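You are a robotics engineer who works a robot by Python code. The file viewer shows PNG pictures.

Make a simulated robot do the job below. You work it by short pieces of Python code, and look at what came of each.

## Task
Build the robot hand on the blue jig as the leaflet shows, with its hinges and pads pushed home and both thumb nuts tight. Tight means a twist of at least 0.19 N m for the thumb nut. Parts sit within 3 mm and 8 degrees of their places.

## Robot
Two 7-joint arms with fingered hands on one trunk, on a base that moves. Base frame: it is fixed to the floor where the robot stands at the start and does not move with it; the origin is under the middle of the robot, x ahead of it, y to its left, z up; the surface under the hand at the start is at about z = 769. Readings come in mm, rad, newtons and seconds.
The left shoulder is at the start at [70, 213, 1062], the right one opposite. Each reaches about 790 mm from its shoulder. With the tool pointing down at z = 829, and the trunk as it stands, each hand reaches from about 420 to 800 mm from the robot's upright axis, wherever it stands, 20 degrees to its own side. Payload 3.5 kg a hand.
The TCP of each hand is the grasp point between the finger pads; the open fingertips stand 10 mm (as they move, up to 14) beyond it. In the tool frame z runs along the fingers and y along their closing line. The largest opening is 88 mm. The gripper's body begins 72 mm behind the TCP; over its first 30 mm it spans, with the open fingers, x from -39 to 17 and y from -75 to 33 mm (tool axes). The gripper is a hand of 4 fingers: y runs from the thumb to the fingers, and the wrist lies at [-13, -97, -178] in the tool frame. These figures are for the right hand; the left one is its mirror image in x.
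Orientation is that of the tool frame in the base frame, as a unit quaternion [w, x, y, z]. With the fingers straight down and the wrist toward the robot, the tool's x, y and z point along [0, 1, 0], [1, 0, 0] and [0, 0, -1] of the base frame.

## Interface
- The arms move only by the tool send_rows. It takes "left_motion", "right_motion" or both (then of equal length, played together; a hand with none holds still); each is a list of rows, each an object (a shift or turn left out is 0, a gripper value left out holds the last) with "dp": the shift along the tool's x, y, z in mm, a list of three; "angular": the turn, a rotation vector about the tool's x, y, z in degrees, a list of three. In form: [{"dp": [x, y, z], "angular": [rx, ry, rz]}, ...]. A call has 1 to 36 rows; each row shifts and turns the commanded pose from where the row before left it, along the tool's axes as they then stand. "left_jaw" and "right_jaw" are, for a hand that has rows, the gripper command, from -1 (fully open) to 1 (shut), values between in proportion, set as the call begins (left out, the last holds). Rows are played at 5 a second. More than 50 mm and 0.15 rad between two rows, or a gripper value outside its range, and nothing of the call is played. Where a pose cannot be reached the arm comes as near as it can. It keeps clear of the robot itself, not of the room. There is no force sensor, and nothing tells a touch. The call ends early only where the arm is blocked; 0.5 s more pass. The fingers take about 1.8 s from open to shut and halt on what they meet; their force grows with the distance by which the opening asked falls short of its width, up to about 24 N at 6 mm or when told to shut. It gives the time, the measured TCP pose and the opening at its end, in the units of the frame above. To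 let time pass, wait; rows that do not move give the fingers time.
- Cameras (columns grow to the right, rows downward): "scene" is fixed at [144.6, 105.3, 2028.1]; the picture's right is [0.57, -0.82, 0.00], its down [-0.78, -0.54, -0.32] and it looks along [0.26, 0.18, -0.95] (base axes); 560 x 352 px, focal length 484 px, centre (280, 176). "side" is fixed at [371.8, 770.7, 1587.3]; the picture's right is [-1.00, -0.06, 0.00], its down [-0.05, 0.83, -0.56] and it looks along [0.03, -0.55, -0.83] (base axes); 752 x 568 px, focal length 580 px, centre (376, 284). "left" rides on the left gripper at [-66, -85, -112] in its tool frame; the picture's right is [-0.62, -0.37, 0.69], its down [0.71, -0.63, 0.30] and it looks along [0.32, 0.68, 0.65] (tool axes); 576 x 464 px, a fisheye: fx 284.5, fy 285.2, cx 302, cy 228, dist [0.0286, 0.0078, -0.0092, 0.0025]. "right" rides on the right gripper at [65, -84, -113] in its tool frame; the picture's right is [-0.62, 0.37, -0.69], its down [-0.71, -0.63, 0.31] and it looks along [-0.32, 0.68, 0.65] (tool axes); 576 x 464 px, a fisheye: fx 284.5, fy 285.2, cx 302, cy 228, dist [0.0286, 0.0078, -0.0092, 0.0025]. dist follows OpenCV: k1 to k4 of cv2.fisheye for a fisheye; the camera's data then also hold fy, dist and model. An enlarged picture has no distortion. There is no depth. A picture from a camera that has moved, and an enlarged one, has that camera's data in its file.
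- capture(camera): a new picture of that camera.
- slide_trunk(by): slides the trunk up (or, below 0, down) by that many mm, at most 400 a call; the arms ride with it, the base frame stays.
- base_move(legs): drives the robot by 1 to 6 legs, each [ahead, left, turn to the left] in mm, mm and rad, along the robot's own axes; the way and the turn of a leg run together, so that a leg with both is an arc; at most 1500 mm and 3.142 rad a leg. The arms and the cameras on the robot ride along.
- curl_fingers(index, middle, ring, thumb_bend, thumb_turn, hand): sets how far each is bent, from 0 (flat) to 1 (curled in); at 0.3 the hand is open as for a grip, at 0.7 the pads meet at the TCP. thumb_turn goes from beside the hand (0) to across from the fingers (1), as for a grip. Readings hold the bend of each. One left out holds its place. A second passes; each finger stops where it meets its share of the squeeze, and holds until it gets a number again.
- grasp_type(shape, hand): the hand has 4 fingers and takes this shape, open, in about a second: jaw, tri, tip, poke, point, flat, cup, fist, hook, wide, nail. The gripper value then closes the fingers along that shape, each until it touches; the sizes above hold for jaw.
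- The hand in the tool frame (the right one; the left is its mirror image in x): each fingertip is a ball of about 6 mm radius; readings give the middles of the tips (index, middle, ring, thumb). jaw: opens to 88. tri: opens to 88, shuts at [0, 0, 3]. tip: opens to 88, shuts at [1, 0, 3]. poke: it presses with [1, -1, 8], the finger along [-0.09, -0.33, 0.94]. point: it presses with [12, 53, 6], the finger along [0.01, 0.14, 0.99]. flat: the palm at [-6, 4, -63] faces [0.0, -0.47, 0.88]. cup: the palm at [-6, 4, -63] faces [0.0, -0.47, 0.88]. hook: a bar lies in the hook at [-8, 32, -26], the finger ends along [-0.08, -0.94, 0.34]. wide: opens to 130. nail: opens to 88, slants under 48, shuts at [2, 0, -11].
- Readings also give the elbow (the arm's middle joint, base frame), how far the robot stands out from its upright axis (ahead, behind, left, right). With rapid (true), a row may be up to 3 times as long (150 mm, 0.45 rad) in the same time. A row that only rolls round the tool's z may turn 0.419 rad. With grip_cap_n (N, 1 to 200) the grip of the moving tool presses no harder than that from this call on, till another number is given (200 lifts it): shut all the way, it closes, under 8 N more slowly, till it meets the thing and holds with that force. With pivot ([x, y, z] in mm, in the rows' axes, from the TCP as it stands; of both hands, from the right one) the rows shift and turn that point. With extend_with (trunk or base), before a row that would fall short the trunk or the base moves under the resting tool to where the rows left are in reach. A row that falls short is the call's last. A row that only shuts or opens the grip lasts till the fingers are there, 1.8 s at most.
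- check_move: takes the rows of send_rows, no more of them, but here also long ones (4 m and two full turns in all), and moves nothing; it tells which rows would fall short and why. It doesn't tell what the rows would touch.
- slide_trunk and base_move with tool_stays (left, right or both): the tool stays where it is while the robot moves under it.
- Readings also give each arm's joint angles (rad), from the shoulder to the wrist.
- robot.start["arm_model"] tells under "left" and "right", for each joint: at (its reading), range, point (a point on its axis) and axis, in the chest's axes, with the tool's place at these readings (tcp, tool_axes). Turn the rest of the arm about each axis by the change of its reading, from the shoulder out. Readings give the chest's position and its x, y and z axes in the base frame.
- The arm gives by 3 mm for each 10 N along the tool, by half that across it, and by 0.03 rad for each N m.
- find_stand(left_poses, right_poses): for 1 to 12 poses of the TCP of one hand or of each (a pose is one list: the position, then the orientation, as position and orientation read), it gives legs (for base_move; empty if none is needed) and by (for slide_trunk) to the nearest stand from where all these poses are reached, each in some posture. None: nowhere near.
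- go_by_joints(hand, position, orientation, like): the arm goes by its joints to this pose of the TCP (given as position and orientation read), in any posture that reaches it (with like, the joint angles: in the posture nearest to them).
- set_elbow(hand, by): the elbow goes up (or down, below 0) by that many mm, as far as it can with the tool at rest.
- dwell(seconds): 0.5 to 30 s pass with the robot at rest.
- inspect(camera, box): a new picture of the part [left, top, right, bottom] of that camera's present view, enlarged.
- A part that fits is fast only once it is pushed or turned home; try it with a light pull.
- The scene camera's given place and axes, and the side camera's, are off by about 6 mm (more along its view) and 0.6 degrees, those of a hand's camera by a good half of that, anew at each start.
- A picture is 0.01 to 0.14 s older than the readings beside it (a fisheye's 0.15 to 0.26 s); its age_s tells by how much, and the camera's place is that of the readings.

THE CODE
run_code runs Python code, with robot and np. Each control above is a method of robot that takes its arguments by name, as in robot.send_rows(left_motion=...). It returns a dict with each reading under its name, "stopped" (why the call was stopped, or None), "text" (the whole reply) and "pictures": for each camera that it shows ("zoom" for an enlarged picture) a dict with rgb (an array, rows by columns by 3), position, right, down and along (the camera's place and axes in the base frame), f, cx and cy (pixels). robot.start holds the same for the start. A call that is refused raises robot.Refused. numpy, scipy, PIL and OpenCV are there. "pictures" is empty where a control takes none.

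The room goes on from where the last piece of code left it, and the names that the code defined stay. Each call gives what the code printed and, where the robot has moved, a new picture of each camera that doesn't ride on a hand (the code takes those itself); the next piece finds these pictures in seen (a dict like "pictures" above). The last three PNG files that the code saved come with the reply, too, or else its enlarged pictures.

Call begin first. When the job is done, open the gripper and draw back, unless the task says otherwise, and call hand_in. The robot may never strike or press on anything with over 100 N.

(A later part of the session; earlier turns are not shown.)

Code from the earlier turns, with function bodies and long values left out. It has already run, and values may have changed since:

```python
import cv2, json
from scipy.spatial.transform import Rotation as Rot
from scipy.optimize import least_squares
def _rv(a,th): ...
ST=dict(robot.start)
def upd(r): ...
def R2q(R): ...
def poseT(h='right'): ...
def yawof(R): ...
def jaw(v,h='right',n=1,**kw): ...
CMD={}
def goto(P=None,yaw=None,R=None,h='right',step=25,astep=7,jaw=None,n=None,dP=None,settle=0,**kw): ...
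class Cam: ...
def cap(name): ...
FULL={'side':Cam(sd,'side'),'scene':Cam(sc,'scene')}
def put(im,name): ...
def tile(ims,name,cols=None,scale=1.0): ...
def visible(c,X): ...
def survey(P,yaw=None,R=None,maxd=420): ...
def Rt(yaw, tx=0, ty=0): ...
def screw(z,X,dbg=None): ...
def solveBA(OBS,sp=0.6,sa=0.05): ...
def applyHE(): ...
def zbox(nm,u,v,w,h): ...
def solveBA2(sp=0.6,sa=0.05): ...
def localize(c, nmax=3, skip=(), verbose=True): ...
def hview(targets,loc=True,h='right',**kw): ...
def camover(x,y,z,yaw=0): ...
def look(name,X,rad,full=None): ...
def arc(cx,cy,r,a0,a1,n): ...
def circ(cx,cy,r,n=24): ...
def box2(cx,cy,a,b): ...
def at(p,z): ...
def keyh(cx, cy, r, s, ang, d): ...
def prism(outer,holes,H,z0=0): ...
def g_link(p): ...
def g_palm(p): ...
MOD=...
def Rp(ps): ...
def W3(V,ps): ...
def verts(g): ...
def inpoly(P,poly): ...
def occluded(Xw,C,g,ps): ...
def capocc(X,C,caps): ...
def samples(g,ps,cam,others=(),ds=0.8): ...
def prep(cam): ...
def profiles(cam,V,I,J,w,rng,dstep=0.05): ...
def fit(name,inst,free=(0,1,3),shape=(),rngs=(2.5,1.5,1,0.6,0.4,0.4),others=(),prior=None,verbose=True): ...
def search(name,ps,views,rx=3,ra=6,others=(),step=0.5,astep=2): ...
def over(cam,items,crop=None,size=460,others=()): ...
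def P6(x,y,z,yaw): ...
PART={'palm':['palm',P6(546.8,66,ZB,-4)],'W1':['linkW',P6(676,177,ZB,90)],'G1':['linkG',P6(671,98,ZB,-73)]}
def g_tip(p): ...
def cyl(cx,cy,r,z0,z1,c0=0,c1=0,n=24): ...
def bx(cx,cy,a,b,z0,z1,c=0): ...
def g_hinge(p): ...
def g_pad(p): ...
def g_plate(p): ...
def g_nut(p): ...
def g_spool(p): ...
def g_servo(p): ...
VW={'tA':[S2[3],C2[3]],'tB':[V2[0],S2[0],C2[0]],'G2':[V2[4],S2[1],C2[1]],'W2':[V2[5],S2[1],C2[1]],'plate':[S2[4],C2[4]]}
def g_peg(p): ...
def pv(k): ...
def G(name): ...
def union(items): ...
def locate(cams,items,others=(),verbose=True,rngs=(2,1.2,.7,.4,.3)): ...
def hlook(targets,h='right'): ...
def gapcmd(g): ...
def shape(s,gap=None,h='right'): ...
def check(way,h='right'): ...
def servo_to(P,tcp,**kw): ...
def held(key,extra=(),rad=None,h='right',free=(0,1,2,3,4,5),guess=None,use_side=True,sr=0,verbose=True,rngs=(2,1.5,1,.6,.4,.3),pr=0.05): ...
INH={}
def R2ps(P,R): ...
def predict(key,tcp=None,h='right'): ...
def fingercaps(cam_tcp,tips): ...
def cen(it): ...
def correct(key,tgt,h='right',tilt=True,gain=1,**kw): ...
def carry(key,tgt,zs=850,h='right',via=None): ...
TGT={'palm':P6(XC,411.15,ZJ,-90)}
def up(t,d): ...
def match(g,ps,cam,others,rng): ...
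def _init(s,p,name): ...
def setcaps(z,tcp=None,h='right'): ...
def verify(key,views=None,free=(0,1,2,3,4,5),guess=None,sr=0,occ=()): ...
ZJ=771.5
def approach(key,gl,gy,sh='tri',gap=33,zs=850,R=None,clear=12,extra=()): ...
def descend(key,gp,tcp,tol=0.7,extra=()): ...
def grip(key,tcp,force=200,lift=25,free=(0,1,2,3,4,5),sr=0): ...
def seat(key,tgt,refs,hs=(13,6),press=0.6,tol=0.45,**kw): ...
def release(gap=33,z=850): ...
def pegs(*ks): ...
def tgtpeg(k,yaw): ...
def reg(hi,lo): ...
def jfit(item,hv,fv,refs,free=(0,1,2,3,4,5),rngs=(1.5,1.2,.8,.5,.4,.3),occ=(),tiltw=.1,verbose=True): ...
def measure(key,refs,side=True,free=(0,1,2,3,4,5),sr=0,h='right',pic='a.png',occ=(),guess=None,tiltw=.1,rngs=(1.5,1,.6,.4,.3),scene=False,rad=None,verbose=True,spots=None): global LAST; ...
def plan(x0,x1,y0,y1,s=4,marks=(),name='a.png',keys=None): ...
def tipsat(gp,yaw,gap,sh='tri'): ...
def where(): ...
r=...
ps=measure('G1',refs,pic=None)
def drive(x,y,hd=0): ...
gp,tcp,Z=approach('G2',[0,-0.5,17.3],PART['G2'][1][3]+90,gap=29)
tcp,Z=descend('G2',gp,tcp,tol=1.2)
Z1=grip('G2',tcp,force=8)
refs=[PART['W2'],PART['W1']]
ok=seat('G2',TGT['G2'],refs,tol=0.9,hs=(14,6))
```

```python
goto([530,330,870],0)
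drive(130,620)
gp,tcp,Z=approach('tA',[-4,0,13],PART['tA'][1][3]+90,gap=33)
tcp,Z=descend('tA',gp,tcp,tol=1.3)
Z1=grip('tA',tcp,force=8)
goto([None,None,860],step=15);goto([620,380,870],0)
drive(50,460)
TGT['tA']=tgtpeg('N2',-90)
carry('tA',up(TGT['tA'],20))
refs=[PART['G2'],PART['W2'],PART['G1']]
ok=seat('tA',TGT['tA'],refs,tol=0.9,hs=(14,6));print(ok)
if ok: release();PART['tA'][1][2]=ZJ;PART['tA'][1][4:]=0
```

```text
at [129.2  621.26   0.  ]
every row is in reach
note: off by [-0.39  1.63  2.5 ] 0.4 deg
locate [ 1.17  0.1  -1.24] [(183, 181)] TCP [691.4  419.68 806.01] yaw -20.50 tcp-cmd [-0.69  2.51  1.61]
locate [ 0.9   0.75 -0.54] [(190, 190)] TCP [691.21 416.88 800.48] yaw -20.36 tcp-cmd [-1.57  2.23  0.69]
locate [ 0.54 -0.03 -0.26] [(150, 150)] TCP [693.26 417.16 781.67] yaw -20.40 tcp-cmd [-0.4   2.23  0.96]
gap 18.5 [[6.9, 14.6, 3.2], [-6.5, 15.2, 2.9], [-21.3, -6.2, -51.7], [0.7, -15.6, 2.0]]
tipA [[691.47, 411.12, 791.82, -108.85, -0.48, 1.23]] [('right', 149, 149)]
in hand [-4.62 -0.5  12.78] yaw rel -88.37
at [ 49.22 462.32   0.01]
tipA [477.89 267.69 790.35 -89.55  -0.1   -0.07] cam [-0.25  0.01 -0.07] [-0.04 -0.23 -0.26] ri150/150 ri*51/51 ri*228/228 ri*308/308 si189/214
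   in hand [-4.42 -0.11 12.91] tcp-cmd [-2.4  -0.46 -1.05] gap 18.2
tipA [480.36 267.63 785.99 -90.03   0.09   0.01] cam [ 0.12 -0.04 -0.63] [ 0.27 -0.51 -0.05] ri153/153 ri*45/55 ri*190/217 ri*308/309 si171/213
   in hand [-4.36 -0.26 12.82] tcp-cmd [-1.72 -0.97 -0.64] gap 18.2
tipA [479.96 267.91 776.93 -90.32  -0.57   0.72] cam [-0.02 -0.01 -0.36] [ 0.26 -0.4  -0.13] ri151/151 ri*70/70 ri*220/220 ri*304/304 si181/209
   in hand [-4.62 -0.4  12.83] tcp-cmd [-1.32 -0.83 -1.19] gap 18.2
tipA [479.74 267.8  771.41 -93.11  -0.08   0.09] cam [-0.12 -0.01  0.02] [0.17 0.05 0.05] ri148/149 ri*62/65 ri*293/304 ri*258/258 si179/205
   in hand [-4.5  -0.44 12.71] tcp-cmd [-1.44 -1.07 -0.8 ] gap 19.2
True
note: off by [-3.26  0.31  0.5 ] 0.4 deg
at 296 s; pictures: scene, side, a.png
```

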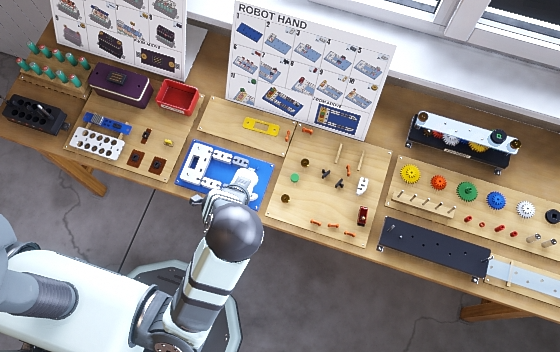

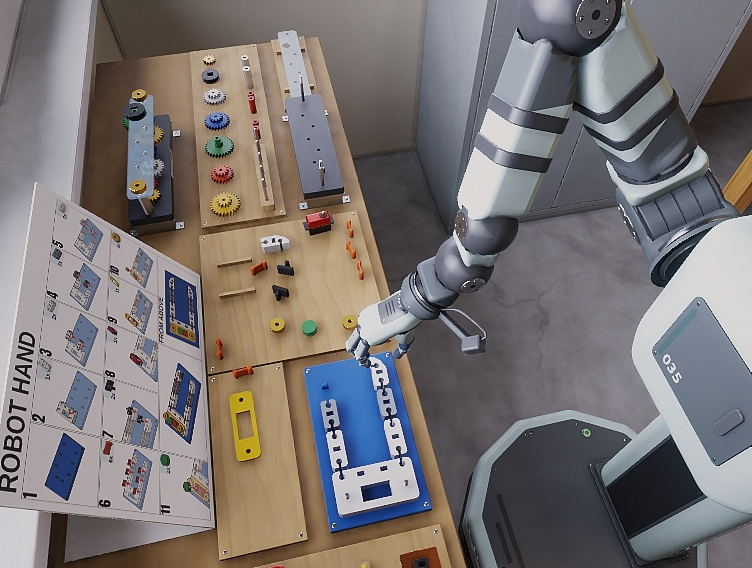

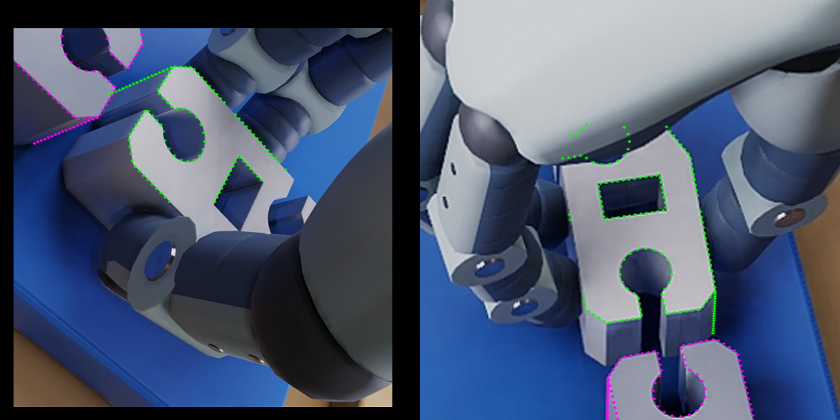

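```python
goto([540,180,870],-20)
drive(110,300)
gp,tcp,Z=approach('tB',[-6,0,13],PART['tB'][1][3]-270,gap=33)
tcp,Z=descend('tB',gp,tcp,tol=1.3)
Z1=grip('tB',tcp,force=8)
goto([None,None,860],step=15);goto([590,40,870],-10)
drive(70,470)
TGT['tB']=tgtpeg('F2',-90)
carry('tB',up(TGT['tB'],20))
refs=[PART['G1'],PART['W1'],PART['G2']]
ok=seat('tB',TGT['tB'],refs,tol=0.9,hs=(14,6));print(ok)
if ok: release();PART['tB'][1][2]=ZJ;PART['tB'][1][4:]=0
```

```text
at [109.45 302.3    0.01]
every row is in reach
locate [0.46 0.09 0.08] [(149, 148)] TCP [614.09 -20.18 805.06] yaw -87.29 tcp-cmd [ 1.79 -0.56  0.66]
locate [ 0.16 -0.49 -1.51] [(157, 156)] TCP [612.03 -20.56 801.59] yaw -87.33 tcp-cmd [ 1.52 -1.49  0.85]
locate [0.59 0.06 0.22] [(143, 142)] TCP [612.6  -19.62 780.97] yaw -87.34 tcp-cmd [ 1.82 -1.48  0.42]
gap 17.5 [[6.6, 13.3, 3.5], [-7.6, 14.1, 3.8], [-20.5, -5.7, -51.0], [1.0, -16.1, 2.2]]
tipB [[606.52, -18.01, 794.7, -175.34, 0.41, -0.28]] [('right', 141, 140)]
in hand [-6.49 -0.47 11.65] yaw rel -88.00
at [ 69.54 465.29   0.01]
tipB [562.17 267.08 789.54 -89.18   0.04   1.06] cam [-0.03 -0.07 -0.23] [ 0.24 -0.07 -0.02] ri144/144 ri*52/52 ri*188/225 ri*246/300 ri*264/264 si203/214
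   in hand [-6.9  -0.76 11.77] tcp-cmd [-1.5  -0.54 -1.83] gap 16.9
tipB [564.45 269.67 786.3  -92.48   1.7   -1.79] cam [-0.06 -0.08 -0.13] [ 0.19 -0.04 -0.07] ri141/141 ri*60/60 ri*189/228 ri*254/306 ri*261/264 si184/206
   in hand [-5.62 -1.36 11.37] tcp-cmd [-0.41 -0.2  -1.42] gap 17.7
tipB [563.86 267.73 785.93 -88.31   0.27   0.28] cam [ 0.04 -0.04 -0.31] [ 0.36 -0.09  0.05] ri139/139 ri*70/70 ri*182/226 ri*261/299 ri*264/264 si164/178
   in hand [-6.   -1.21 11.42] tcp-cmd [-0.58 -0.16 -0.92] gap 17.7
tipB [563.58 267.59 785.61 -90.18  -0.04  -0.31] cam [-0.06 -0.1  -0.25] [ 0.36 -0.13 -0.04] ri139/139 ri*62/62 ri*187/232 ri*253/306 ri*261/264 si176/185
   in hand [-6.08 -1.08 11.53] tcp-cmd [-1.01 -0.51 -0.7 ] gap 17.7
tipB [564.1  267.81 777.54 -90.14  -0.85   0.52] cam [ 0.03  0.01 -0.38] [0.26 0.04 0.03] ri133/133 ri*69/69 ri*234/296 ri*262/264 si156/164
   in hand [-6.19 -1.57 11.31] tcp-cmd [-0.21 -0.58 -0.92] gap 18.1
tipB [564.14 267.8  771.54 -90.08  -0.78   0.23] cam [-0.03  0.   -0.24] [ 0.36 -0.   -0.05] ri129/129 ri*68/69 ri*227/297 ri*262/264 si161/166
   in hand [-6.23 -1.55 11.35] tcp-cmd [-0.19 -0.55 -0.24] gap 18.1
True
at 329 s; pictures: scene, side, a.png
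```

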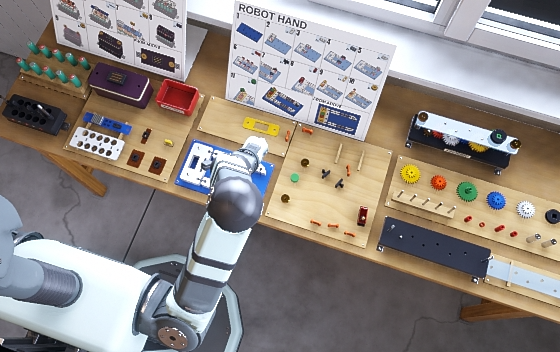

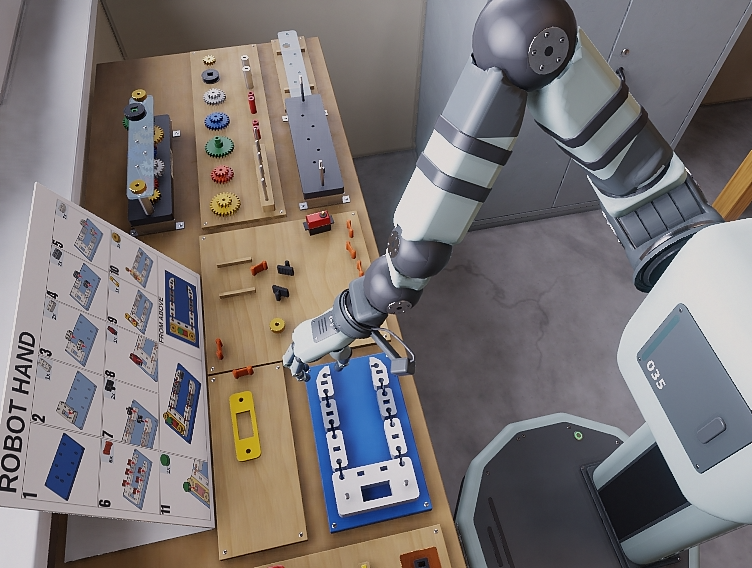

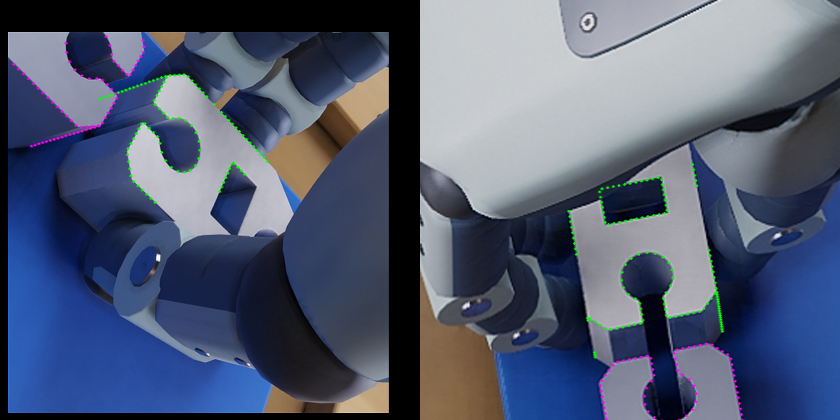

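```python
def g_hinge(p):
    return {'loops':[at(circ(s*p['a'],0,p['rt'],16),p['H']) for s in(1,-1)],'hulls':[cyl(s*p['a'],0,p['r'],0,p['H'],p['c0'],p['c1']) for s in(1,-1)]+[bx(0,0,2*p['a'],p['t'],p['w0'],p['w1'],0.6)],
            'solids':[(circ(s*p['a'],0,p['r']),[],0,p['H']-1.3) for s in(1,-1)]+[(box2(0,0,2*p['a'],p['t']),[],0,p['H']-.6)]}
MOD['hinge'][0]=g_hinge;MOD['hinge'][1]['rt']=2.5
fit('hinge',[[PART[k][1],VW[k]] for k in('h4','h5','h6','h1')],shape=['rt','c1','c0'],rngs=(.6,.4,.4),verbose=False);print(MOD['hinge'][1])
goto([470,70,860],0)
FING=['palm','W1','G1','tB','W2','G2','tA']
def resurvey(ks=FING,occ=()):
    vs=[setcaps(look('side',[521,y,789],55)) for y in(400,300)]
    for k in ks:
        nm,ps=PART[k];fit(nm,[[ps,vs]],rngs=(1,.6,.4),others=[(G(PART[o][0]),PART[o][1]) for o in occ])
    return vs
vs=resurvey()
def khole(k,end):
    nm,ps=PART[k];p=MOD[nm][1]
    if k=='palm': L=[[p['kx'],p['ky'],0],[p['kx'],-p['ky'],0]];W=W3(np.array(L),ps);return W[0] if end=='F' else W[1]
    if nm.startswith('tip'): return W3(np.array([[p['x0']+8,0,0]] if end=='L' else [[p['px'],p['py']*p['m'],0]]),ps)[0]
    a=p['L']/2-p['e'];W=W3(np.array([[a,0,0],[-a,0,0]]),ps);W=W[np.argsort(-W[:,1])];return W[0] if end=='L' else W[1]
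JOINT={'F0':(('palm','F'),('W1','L')),'F1':(('W1','R'),('G1','L')),'F2':(('G1','R'),('tB','L')),'N0':(('palm','N'),('W2','L')),'N1':(('W2','R'),('G2','L')),'N2':(('G2','R'),('tA','L'))}
def jtgt(j,yaw=90):
    a,b=khole(*JOINT[j][0]),khole(*JOINT[j][1]);d=a-b;y=np.degrees(np.arctan2(d[1],d[0]))
    y=y+round((yaw-y)/180)*180;return P6(*((a+b)/2)[:2],ZJ,y)
for j in JOINT: print(j,jtgt(j),np.linalg.norm(khole(*JOINT[j][0])-khole(*JOINT[j][1])))
gp,tcp,Z=approach('h1',[0,0,17.6],PART['h1'][1][3]-90,sh='tip',gap=16)
tcp,Z=descend('h1',gp,tcp,tol=0.9)
tile([over(Z[0],[PART['h1']],crop=(gp,25),size=450),over(look('side',gp,30),[PART['h1']],crop=(gp,25),size=450)],'a.png')
```

```text
{'a': np.float64(11.017998390919157), 'r': np.float64(3.9502658971186664), 'H': np.float64(20.055737923091773), 'c0': np.float64(2.0137916109958165), 'c1': np.float64(1.3328617319105083), 't': np.float64(2.947812465253256), 'w0': 0, 'w1': np.float64(20.036950153546304), 'rt': np.float64(3.0259079446613204)}
note: off by [ 2.18 -1.53  3.4 ] 0.8 deg
palm [[521.64, 410.78, 771.5, -89.96, 0.0, 0.0]] [('side', 705, 692)]
linkW [[563.61, 370.28, 771.5, 90.07, 0.0, 0.0]] [('side', 334, 327), ('side', 99, 96)]
linkG [[564.22, 317.19, 771.5, -90.0, 0.0, 0.0]] [('side', 142, 139), ('side', 308, 305)]
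tipB [[564.18, 267.88, 771.5, -90.12, 0.0, 0.0]] [('side', 316, 299)]
linkW [[479.6, 370.25, 771.5, -89.47, 0.0, 0.0]] [('side', 334, 324), ('side', 209, 202)]
linkG [[480.07, 317.19, 771.5, -90.13, 0.0, 0.0]] [('side', 308, 298)]
tipA [[479.94, 267.9, 771.5, -92.45, 0.0, 0.0]] [('side', 317, 288)]
F0 [563.67 399.03 771.5   89.58   0.     0.  ] 21.397313480947357
F1 [563.93 341.24 771.5   91.54   0.     0.  ] 21.99558335949788
F2 [564.22 293.04 771.5   89.97   0.     0.  ] 22.208882414174315
N0 [479.49 398.98 771.5   89.69   0.     0.  ] 21.368584198830785
N1 [479.93 341.22 771.5   90.87   0.     0.  ] 21.967677968862574
N2 [480.29 293.03 771.5   91.31   0.     0.  ] 22.209539659860148
every row is in reach
note: off by [ 0.2  -3.53  2.1 ] 0.7 deg
locate [-3.43  1.62  5.44] [(100, 77)] TCP [466.95  69.36 811.13] yaw -0.98 tcp-cmd [-2.4  -0.38  4.68]
locate [-2.85  1.9   3.01] [(90, 70)] TCP [469.48  69.35 802.97] yaw -1.04 tcp-cmd [-2.26 -0.78  4.19]
note: off by [ 2.73 -2.16 -0.41] 0.6 deg
locate [ 0.48 -0.39 -0.93] [(83, 67)] TCP [472.88  67.26 780.53] yaw -1.14 tcp-cmd [ 1.26 -3.26 -1.28]
note: off by [ 2.36 -2.26 -0.98] 0.6 deg
locate [ 0.53 -0.73  0.09] [(84, 70)] TCP [469.3   70.13 786.11] yaw -1.12 tcp-cmd [ 1.21 -2.88 -1.16]
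at 338 s; pictures: scene, side, a.png
```

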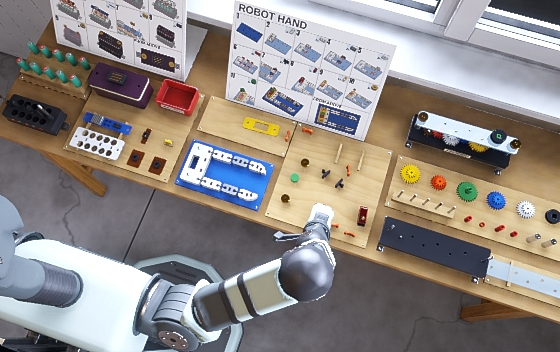

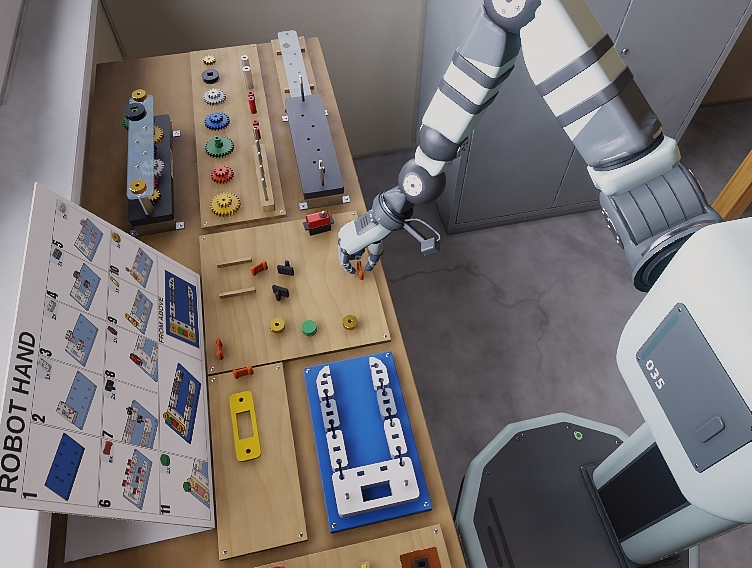

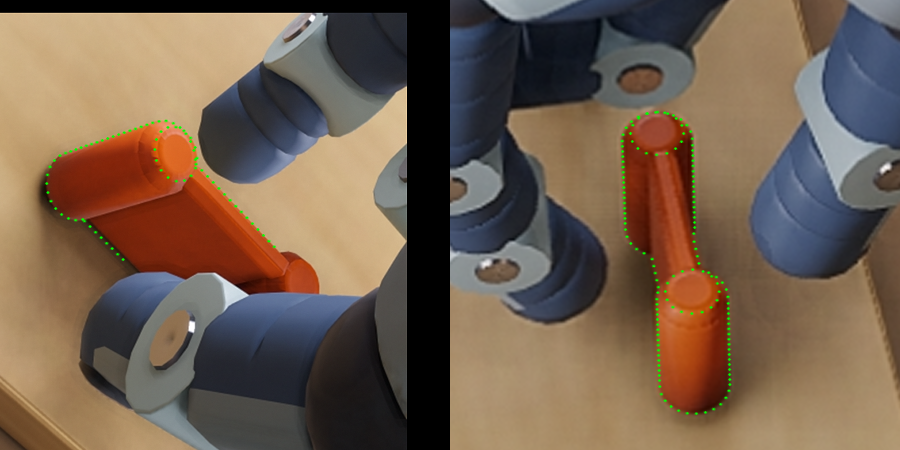

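```python
def rcyl(cx,cy,r,H,a0,b0,a1,b1,n=24):
    return np.vstack([at(circ(cx,cy,r-a0,n),0),at(circ(cx,cy,r-a0*.3,n),b0*.4),at(circ(cx,cy,r,n),b0),at(circ(cx,cy,r,n),H-b1),at(circ(cx,cy,r-a1*.3,n),H-b1*.3),at(circ(cx,cy,r-a1,n),H)])
def g_hinge(p):
    return {'loops':[],'hulls':[rcyl(s*p['a'],0,p['r'],p['H'],p['a0'],p['b0'],p['a1'],p['b1']) for s in(1,-1)]+[bx(0,0,2*p['a'],p['t'],p['w0'],p['w1'],0.8)],
            'solids':[(circ(s*p['a'],0,p['r']),[],0,p['H']-1.3) for s in(1,-1)]+[(box2(0,0,2*p['a'],p['t']),[],0,p['H']-.6)]}
MOD['hinge']=[g_hinge,dict(a=11.02,r=3.97,H=20,a0=1.8,b0=2.2,a1=1.7,b1=1.7,t=3,w0=0.5,w1=20)]
fit('hinge',[[PART[k][1],VW[k]] for k in('h4','h5','h6','h1')],shape=['r','a0','b0','b1','w0','w1'],rngs=(.8,.6,.4,.4))
def locate(cams,items,others=(),verbose=True,rngs=(2,1.2,.7,.4,.3)):
    g=union(items);MOD['_u']=[lambda p:g,{}];ps=np.zeros(6)
    w=0.2 if any(i[0] in('palm','linkW','linkG','tipA','tipB','plate') for i in items) else 0.5
    q=fit('_u',[[ps,cams]],free=(0,1,2),rngs=rngs,others=[(G(n),p) for n,p in others],prior=[w,w,w,0,0,0],verbose=False)
    for c in cams: c.C=c.C-ps[:3];c.tcp=(c.tcp[0]-ps[:3],c.tcp[1]);c.caps=[(a-ps[:3],b-ps[:3],r) for a,b,r in c.caps]
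    if verbose: print('locate',-ps[:3],[(a[1],a[2]) for a in q],'TCP',cams[0].tcp[0],'yaw %.2f'%yawof(cams[0].tcp[1]),'tcp-cmd',cams[0].tcp[0]-CMD[cams[0].name][0])
    return cams[0].tcp
# priors must not be softened by the robust loss: use iteratively reweighted least squares
_ls=least_squares
def least_squares(f,x0,loss=None,f_scale=1,npri=None,**kw):
    if loss!='cauchy': return _ls(f,x0,**({'loss':loss,'f_scale':f_scale} if loss else {}),**kw)
    import inspect as _i
    n=len(f(x0));nd=sum(len(r) for r in f(x0,True)) if len(_i.signature(f).parameters)>1 else n-NPRI[0]
    def rho(z):
        o=np.vstack([np.log1p(z),1/(1+z),-1/(1+z)**2]);o[0,nd:]=z[nd:];o[1,nd:]=1;o[2,nd:]=0;return o
    kw.pop('diff_step',None)
    return _ls(f,x0,loss=rho,f_scale=f_scale,**kw)
NPRI=[0]
_fit=fit
def fit(name,inst,free=(0,1,3),shape=(),prior=None,**kw):
    NPRI[0]=len(free)*len(inst)+len(shape)+(6*len(inst) if prior is not None else 0)
    return _fit(name,inst,free=free,shape=shape,prior=prior,**kw)
X,r=cen(PART['h1']);Z=hlook([(X,r+4)]);tcp=locate(Z,[PART['h1']]);print(gp,ST['right_fingertips'])
key='h1';INH[key]=(tcp[1].T@(PART[key][1][:3]-tcp[0]),tcp[1].T@Rp(PART[key][1]))
r=jaw(1,grip_cap_n=6);r=upd(robot.dwell(seconds=1));print(r['right_finger_gap'],r['right_fingertips'])
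measure('h1',[],pic='a.png',tiltw=.03)
```

```text
hinge [[637.85, 29.09, 768.4, 21.96, 0.0, 0.0], [714.69, 171.85, 768.4, 89.74, 0.0, 0.0], [682.12, 219.71, 768.4, 4.84, 0.0, 0.0], [469.33, 69.75, 768.4, 88.67, 0.0, 0.0]] [('right', 145, 142), ('side', 134, 134), ('side', 134, 131), ('scene', 135, 113), ('right', 130, 127), ('side', 136, 136), ('scene', 127, 80), ('right', 130, 130), ('side', 128, 128), ('scene', 147, 123), ('side', 140, 139), ('scene', 118, 90)]
{'r': 3.97, 'a0': 2.66, 'b0': 2.1, 'b1': 1.71, 'w0': 0.54, 'w1': 20.18}
locate [ 0.3  -0.57  0.37] [(73, 73)] TCP [469.06  70.29 786.39] yaw -1.12 tcp-cmd [ 0.98 -2.72 -0.89]
[469.35  69.74 786.  ] [[0.8, 13.4, 4.0], [-6.9, -2.1, -38.5], [-20.3, -6.8, -46.3], [0.2, -14.9, 3.0]]
0.0 [[1.6, 5.5, 3.9], [-6.9, -2.6, -48.2], [-20.9, -5.7, -53.2], [0.4, -5.4, 1.5]]
hinge [467.89  69.99 769.42  97.61  -0.35   5.3 ] cam [ 0.69 -0.58  0.3 ] [-0.03  0.01 -0.02] ri57/57 si75/78
   in hand [-0.24 -1.71 16.79] tcp-cmd [ 1.37 -2.71 -1.06] gap 0.0
at 341 s; pictures: scene, side, a.png
```

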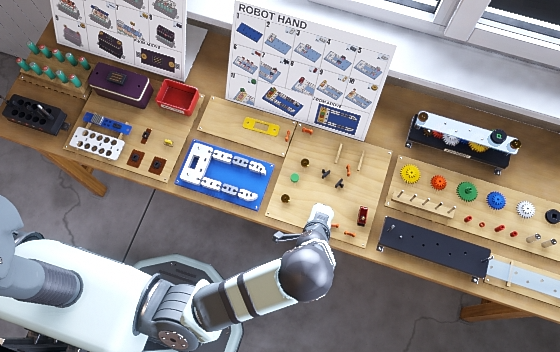

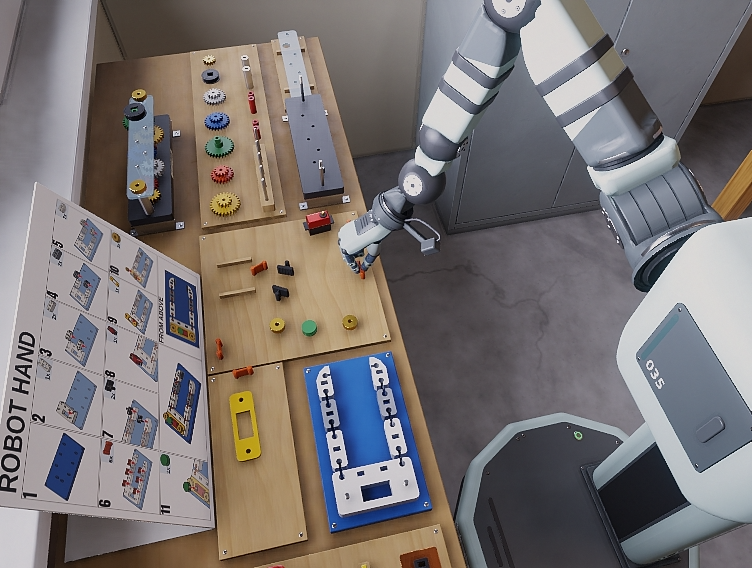

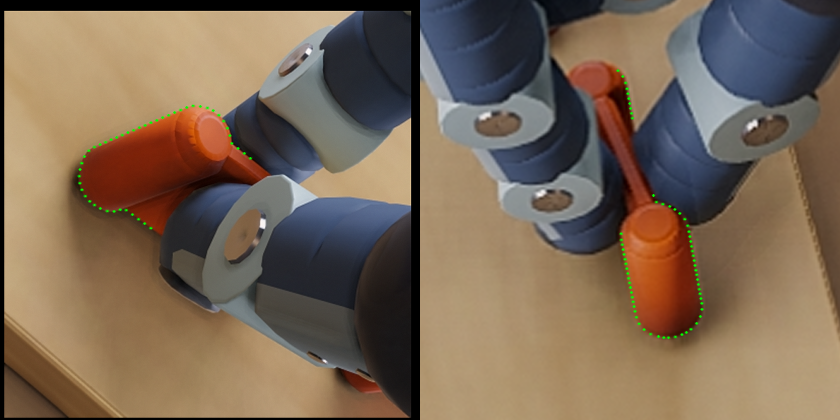

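```python
FEAT=[None]
def prep(cam):
    if not hasattr(cam,'lab'):
        lab=cv2.cvtColor(np.ascontiguousarray(cam.rgb).astype(np.float32)/255,cv2.COLOR_RGB2Lab);cam.lab0=lab.copy();lab[...,0]*=0.8
        cam.lab=cv2.GaussianBlur(lab,(0,0),0.8)
    if FEAT[0]=='orange':
        if not hasattr(cam,'org'):
            r=cam.rgb.astype(np.float32);a=(r[...,0]-r[...,1])/(r[...,0]+r[...,1]+12)
            a=np.clip(a,0.08,0.42)*150;cam.org=cv2.GaussianBlur(np.dstack([a,a*0,a*0]).astype(np.float32),(0,0),0.8)
        return cam.org
    return cam.lab
_samples=samples
def samples(g,ps,cam,others=(),ds=0.8):
    FEAT[0]=g.get('feat');return _samples(g,ps,cam,others,g.get('ds',ds))
_gh=g_hinge
MOD['hinge'][0]=lambda p:dict(_gh(p),feat='orange',ds=0.5)
def fingercaps(cam_tcp,tips):
    P,R=cam_tcp;caps=[];tips=np.array(tips);A=lambda *a:np.array(a,float)
    for i in range(3):
        x=tips[i,0];kn=A([3,-9,-22][i],18,-78)
        if tips[i,2]>-25:
            m=A(x,max(tips[i,1]*.6+20,26),-42);caps+=[(tips[i],tips[i]+[0,6,-16],6.2),(tips[i]+[0,6,-16],m,7.5),(m,kn,9)]
        else: caps+=[(tips[i],A(x,4,-30),6.5),(A(x,4,-30),A(x,26,-34),7.5),(A(x,26,-34),kn,9)]
    t=tips[3];caps+=[(t,t+[0,-7,-15],6.5),(t+[0,-7,-15],A(0,t[1]*.4-26,-42),8.5),(A(0,t[1]*.4-26,-42),A(0,-40,-75),16),(A(-10,0,-92),A(-13,-97,-178),31)]
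    return [(R@a+P,R@b+P,r) for a,b,r in caps]
fit('hinge',[[PART[k][1],VW[k]] for k in('h4','h5','h6')],shape=['r','a0','b0','b1','w0','w1'],rngs=(.6,.4,.4))
measure('h1',[],pic=None,tiltw=.02)
goto(dP=[0,0,25],step=8,settle=3)
measure('h1',[],pic=None,tiltw=.02)
def hover(key,tgt,hgt,**kw): carry(key,up(tgt,hgt),**kw)
TGT['h1']=jtgt('F0')
hover('h1',TGT['h1'],25)
refs=[PART['palm'],PART['W1']]
measure('h1',refs,tiltw=.02)
```

```text
hinge [[637.85, 29.07, 768.4, 22.01, 0.0, 0.0], [714.73, 171.87, 768.4, 89.55, 0.0, 0.0], [682.1, 219.71, 768.4, 4.91, 0.0, 0.0]] [('right', 246, 229), ('side', 225, 217), ('side', 225, 220), ('scene', 232, 191), ('right', 222, 197), ('side', 235, 211), ('scene', 216, 153), ('right', 222, 212), ('side', 218, 171), ('scene', 249, 189)]
{'r': 3.97, 'a0': 2.11, 'b0': 2.12, 'b1': 1.7, 'w0': 0.34, 'w1': 20.2}
hinge [468.    69.98 769.51  97.92  -0.26   4.9 ] cam [ 0.97 -0.82 -0.13] [ 0.04 -0.08  0.02] ri106/113 si121/163
   in hand [-0.04 -1.9  16.25] tcp-cmd [ 1.65 -2.95 -1.49] gap 0.0
hinge [467.2   70.07 794.12  97.38   0.     5.08] cam [ 0.05 -0.84 -0.52] [ 0.02 -0.04 -0.01] ri104/115 si140/154
   in hand [-0.15 -1.47 16.93] tcp-cmd [ 0.4  -2.7  -1.21] gap 0.0
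hinge [563.68 399.76 795.2   86.4   -0.68  -0.31] cam [ 0.72 -0.76 -1.36] [-0.21  0.19  0.03] ri101/114 ri*122/150 si89/120
   in hand [ 0.4  -2.01 16.28] tcp-cmd [ 0.43  0.25 -1.88] gap 0.0
at 348 s; pictures: scene, side, a.png
```

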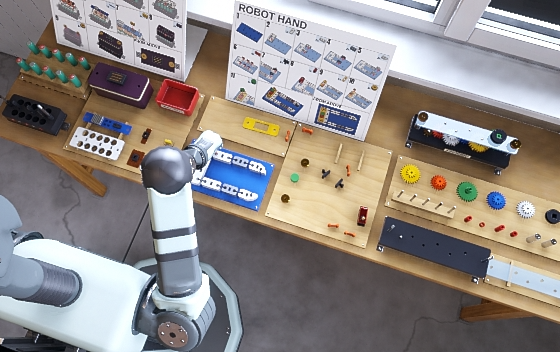

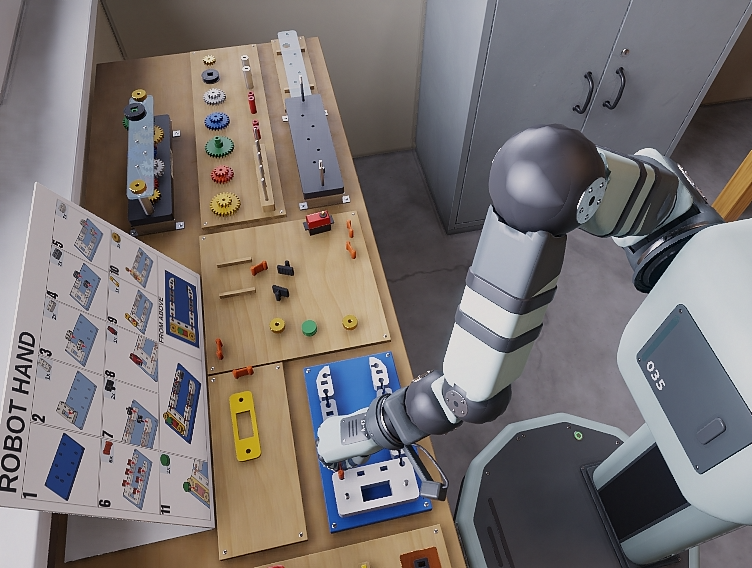

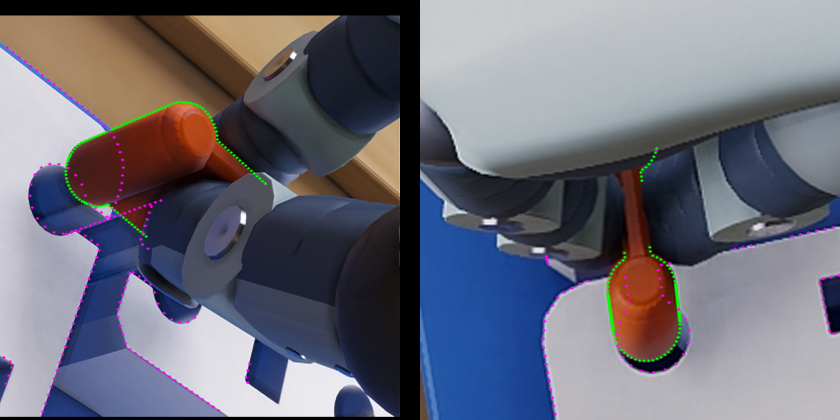

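```python
def samples(g,ps,cam,others=(),ds=0.8):
    FEAT[0]=g.get('feat')
    if FEAT[0] and cam.name in FULL and getattr(cam,'caps',None):
        keep=cam.caps;cam.caps=[c for c in keep if c[2]>=9]+[(a,b,r-3) for a,b,r in keep if r<9]
        try: I,J,w=_samples(g,ps,cam,others,g.get('ds',ds))
        finally: cam.caps=keep
    else: I,J,w=_samples(g,ps,cam,others,g.get('ds',ds))
    return I,J,w
def over(cam,items,crop=None,size=460,others=()):
    im=np.ascontiguousarray(cam.rgb).copy();pts=[]
    for k,it in enumerate(items):
        name,ps=it[:2];g=G(name);V=W3(verts(g),ps);I,J,w=samples(dict(g,ds=1.0),ps,cam,[(G(o[0]),o[1]) for j,o in enumerate(items) if j!=k]+list(others),1.0)
        pts.append((cam.proj(V[I]*(1-w[:,None])+V[J]*w[:,None]),it[2] if len(it)>2 else (0,255,0),cam.proj(V)))
    if crop is None:
        al=np.vstack([p[2] for p in pts]);c=(al.min(0)+al.max(0))/2;h=(al.max(0)-al.min(0)).max()/2*1.2+5
    else:
        c=cam.proj(np.array(crop[0],float));h=crop[1]*cam.f/((np.array(crop[0])-cam.C)@cam.R[:,2])
    k=size/(2*h);o=c-h
    im=cv2.warpAffine(im,np.array([[k,0,-o[0]*k+0.5*k-0.5],[0,k,-o[1]*k+0.5*k-0.5]]),(size,size),flags=cv2.INTER_CUBIC)
    for p,col,_ in pts:
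        for u,v in (p-o)*k-0.5: cv2.circle(im,(int(u*16),int(v*16)),12,col,-1,cv2.LINE_AA,4)
    return im
def hspots(t): return [t[:3]+[0,25,18],t[:3]+[-25 if t[0]>520 else 25,15,18]]
kw=dict(tiltw=.03,spots=hspots(TGT['h1']))
measure('h1',refs,pic=None,**kw)
correct('h1',up(TGT['h1'],20.5));measure('h1',refs,**kw);print(TGT['h1'])
```

```text
hinge [563.63 400.15 795.5   86.85  -0.52   0.2 ] cam [ 0.53 -0.4  -0.93] [-0.66  0.47 -0.3 ] ri101/113 ri*115/156 ri*179/217 ri*236/255 si87/177
   in hand [ 0.5  -1.92 16.4 ] tcp-cmd [ 0.35  0.69 -1.48] gap 0.0
hinge [563.32 398.14 792.3   89.03   0.53  -0.39] cam [ 0.12 -0.19 -0.26] [-0.04 -0.12 -0.08] ri101/109 ri*138/151 ri*184/207 ri*245/264 si91/187
   in hand [ 0.1  -1.47 17.19] tcp-cmd [-0.66  0.03 -0.46] gap 0.0
[563.67 399.03 771.5   89.58   0.     0.  ]
at 349 s; pictures: scene, side, a.png
```

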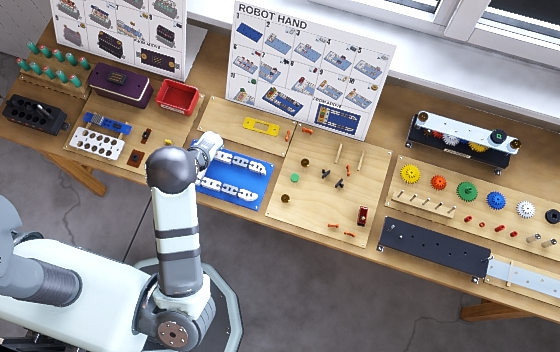

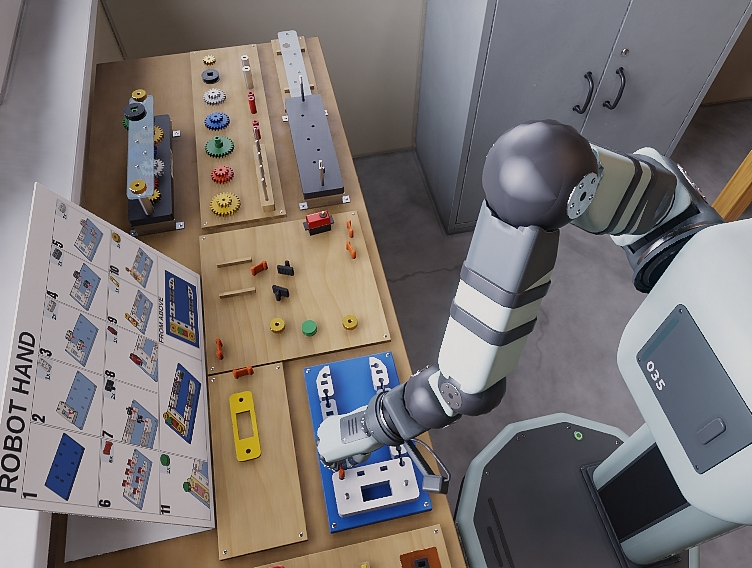

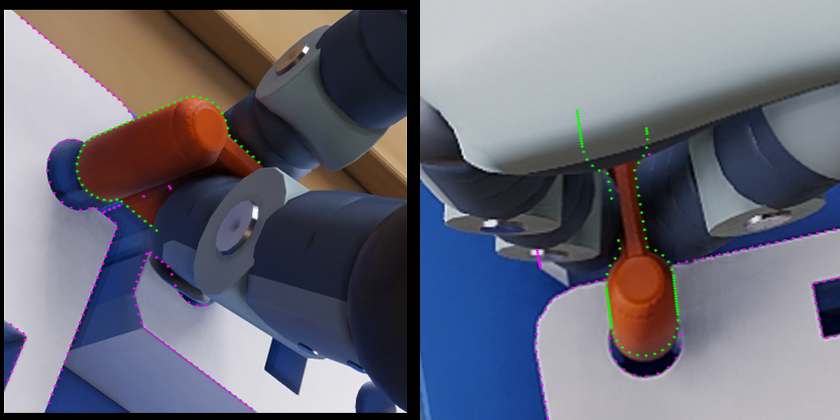

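```python
goto(dP=[0.3,0.5,-8],step=2,settle=3);measure('h1',refs,**kw);print(ST['right_fingertips'])
```

```text
hinge [564.16 398.39 784.28  90.2    0.03  -1.02] cam [ 0.16 -0.25 -0.26] [-0.1  -0.19 -0.11] ri53/64 ri*122/133 ri*156/178 ri*215/236 si96/145
   in hand [-0.28 -1.13 17.25] tcp-cmd [-0.44  0.19 -0.44] gap 0.0
[[2.0, 4.2, 4.0], [-6.3, -2.8, -50.4], [-20.2, -3.8, -55.0], [-0.1, -7.2, 2.2]]
at 351 s; pictures: scene, side, a.png
```

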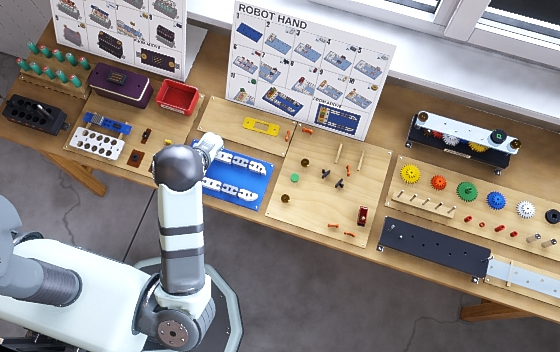

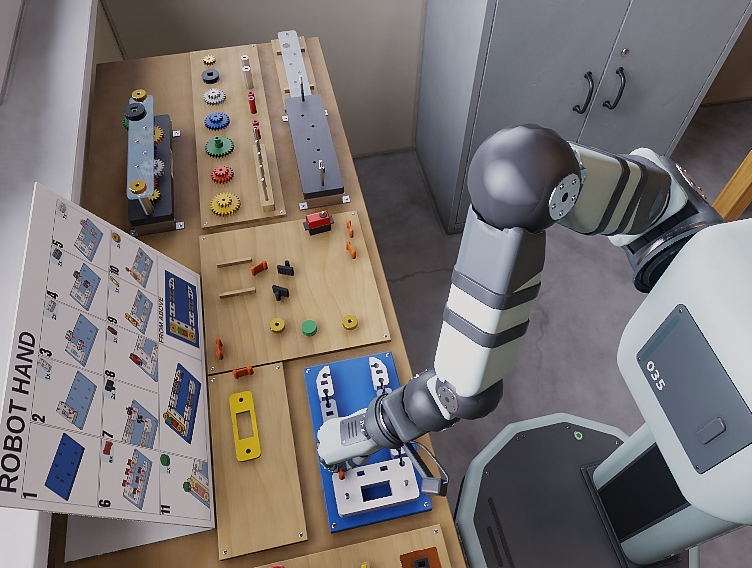

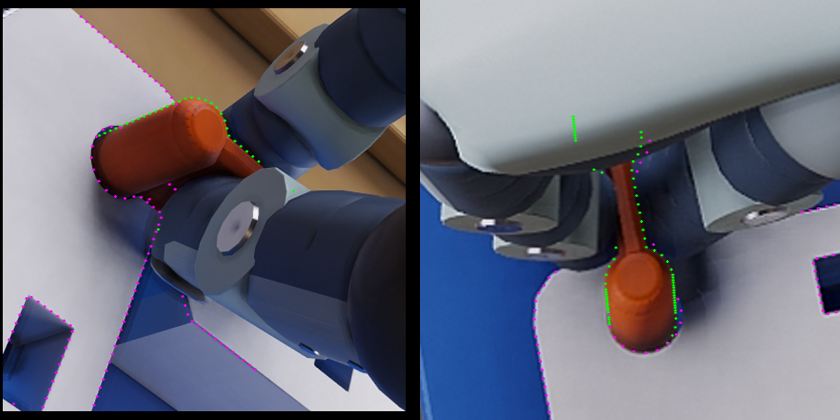

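```python
goto(dP=[0,0,-3],step=1.5,settle=2);measure('h1',refs,pic=None,**kw)
release(gap=16,z=830);goto([540,340,840],0,settle=3)
def findz(key,tgt,refs,zs=np.arange(-1,16,1.0),tilt=True,spots=None,side=True):
    """measure a part that sits in its place, at unknown depth"""
    nm,ps=PART[key];X=tgt[:3]+[0,0,MOD[nm][1].get('H',18)];c=cap('right');Z=[setcaps(look('right',X,26,c))]
    Z+=[setcaps(look('right',x,26,c)) for x in (spots or []) if visible(c,x)]
    tcp=locate(Z,refs,verbose=False);fv=[setcaps(look('side',X,30),tcp)] if side else []
    oth=[(G(n),p) for n,p in refs];g=G(nm);best=[]
    for dz in zs:
        a=up(tgt,dz);t=0
        for cam in Z[:1]+fv:
            I,J,w=samples(g,a,cam,oth)
            if len(I): p,n,sc,s,Gr=profiles(cam,W3(verts(g),a),I,J,w,0.5);t+=np.minimum(Gr.max(1),6).sum()/len(I)
        best.append(t)
    ps[:]=up(tgt,zs[int(np.argmax(best))])
    jfit(PART[key],Z,fv,refs,free=(0,1,2,3,4,5) if tilt else (0,1,2,3),rngs=(1,.8,.5,.4),tiltw=.05)
    global LAST;LAST=(Z,fv)
    tile([over(v,[PART[key]]+[(a,b,(255,0,255)) for a,b in refs],crop=(X,24),size=420) for v in Z[:1]+fv],'a.png')
    print('height over home %.2f'%(ps[2]-tgt[2]));return ps
findz('h1',TGT['h1'],refs)
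```

```text
hinge [564.33 398.3  783.59  90.28  -0.47  -0.62] cam [ 0.14 -0.26 -0.25] [-0.15 -0.12 -0.14] ri54/62 ri*104/129 ri*209/244 si82/134
   in hand [-0.35 -1.17 17.16] tcp-cmd [-0.24  0.2   1.78] gap 0.0
hinge [564.57 398.9  771.02  89.57  -0.08  -2.3 ] cam [ 0.3   0.11 -0.14] [ 0.71 -0.64 -0.09] ri85/98 ri*238/324 si57/113
height over home -0.48
at 359 s; pictures: scene, side, a.png
```

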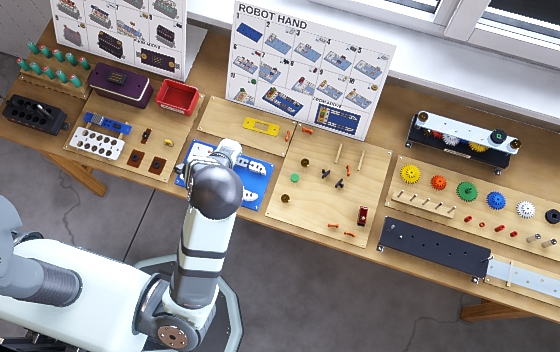

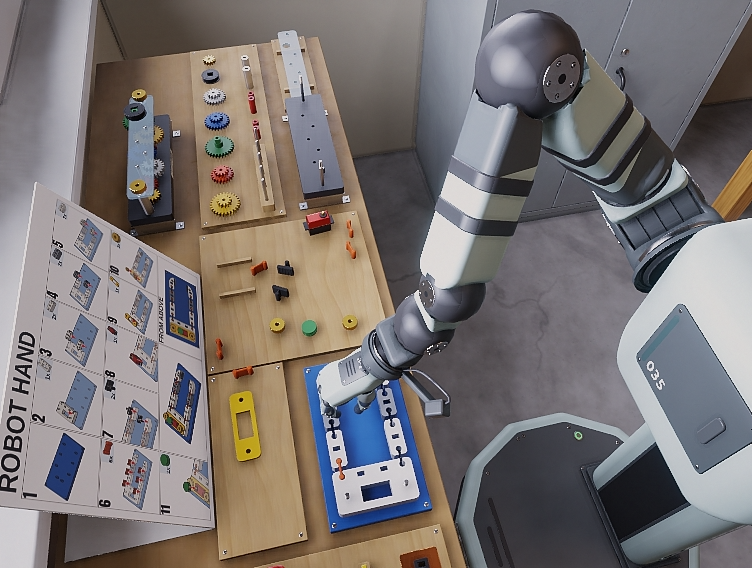

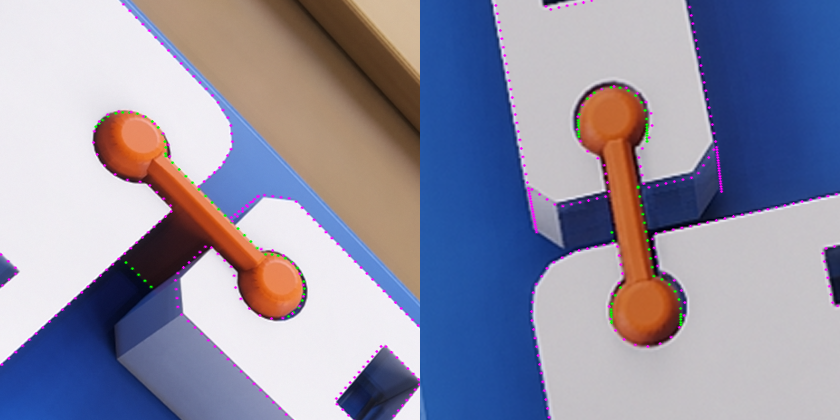

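```python
def g_htop(p):
    return {'loops':[at(circ(s*11.02,0,p['rt'],16),20) for s in(1,-1)],'hulls':[],'solids':[],'ds':0.4}
MOD['htop']=[g_htop,dict(rt=2.25,H=20)]
def hheight(key,j,pic='a.png'):
    ks=[a for a,b in JOINT[j]];t=jtgt(j);X=t[:3]+[0,0,19]
    c=cap('right');Z=[setcaps(look('right',X,26,c))];s=setcaps(look('side',X,30),c.tcp)
    for k in ks:
        if k!='palm' or True: fit(PART[k][0],[[PART[k][1],[s]]],rngs=(1,.6,.4),others=[(G('hinge'),t)],prior=[.3,.3,0,.5,0,0],verbose=False)
    t=jtgt(j);refs=[PART[k] for k in ks];locate(Z,refs,[('hinge',t)],verbose=False)
    oth=[(G(n),p) for n,p in refs];g=G('hinge');best=[];zs=np.arange(-1,14,.5)
    for dz in zs:
        a=up(t,dz);I,J,w=samples(g,a,Z[0],oth);p,n,sc,s_,Gr=profiles(Z[0],W3(verts(g),a),I,J,w,0.4);best.append(np.minimum(Gr.max(1),6).sum()/len(I))
    ps=up(t,zs[int(np.argmax(best))])
    fit('hinge',[[ps,Z+[s]]],free=(0,1,2,3),rngs=(.8,.5),others=oth,verbose=False);z1=ps[2]
    q=fit('htop',[[ps,Z+[s]]],free=(0,1,2,3,4),rngs=(.5,.4,.3),prior=[0,0,0,0,.02,.02],verbose=False)
    PART[key][1][:]=ps;print(key,j,'pose',ps,'over home %.2f (outline %.2f)'%(ps[2]-ZJ,z1-ZJ),q)
    ims=[over(v,[('htop',ps)]+[(a,b,(255,0,255)) for a,b in refs],crop=(X,22),size=420) for v in Z+[s]]
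    if pic: tile(ims,pic)
    return ims
im0=hheight('h1','F0')
shape('poke');print(ST['right_fingertips'],ST['right_bend'])
r=jaw(1,grip_cap_n=200);print(ST['right_fingertips'],ST['right_bend'])
t=jtgt('F0');goto([t[0]+1,t[1]-1,ZJ+20+8+10],0,step=15,settle=3)
Z=hlook([(t[:3]+[0,0,20],28)]);tcp=locate(Z,refs,[PART['h1']]);s=look('side',t[:3]+[0,0,25],30)
tile(im0+[over(Z[0],[],crop=(t[:3]+[0,0,25],28),size=420),over(s,[],crop=(t[:3]+[0,0,25],28),size=420)],'a.png',cols=4,scale=.85)
```

```text
h1 F0 pose [563.87 399.07 771.21  89.96   0.48   0.  ] over home -0.29 (outline -0.44) [('right', 64, 33), ('side', 64, 37)]
[[2.2, 5.1, 4.1], [-8.3, -1.3, -37.1], [-21.1, -6.4, -40.4], [9.9, 0.9, -32.2]] [0.66, 0.91, 0.91, 1.0, 0.92]
[[2.0, -0.3, 2.6], [-7.6, -3.7, -40.0], [-21.2, -5.6, -46.8], [5.8, -2.2, -33.6]] [0.71, 0.93, 0.95, 1.0, 0.99]
locate [-1.7  -0.62 -0.01] [(257, 242)] TCP [564.24 398.22 807.66] yaw 0.12 tcp-cmd [-0.52  0.49 -1.84]
at 363 s; pictures: scene, side, a.png
```

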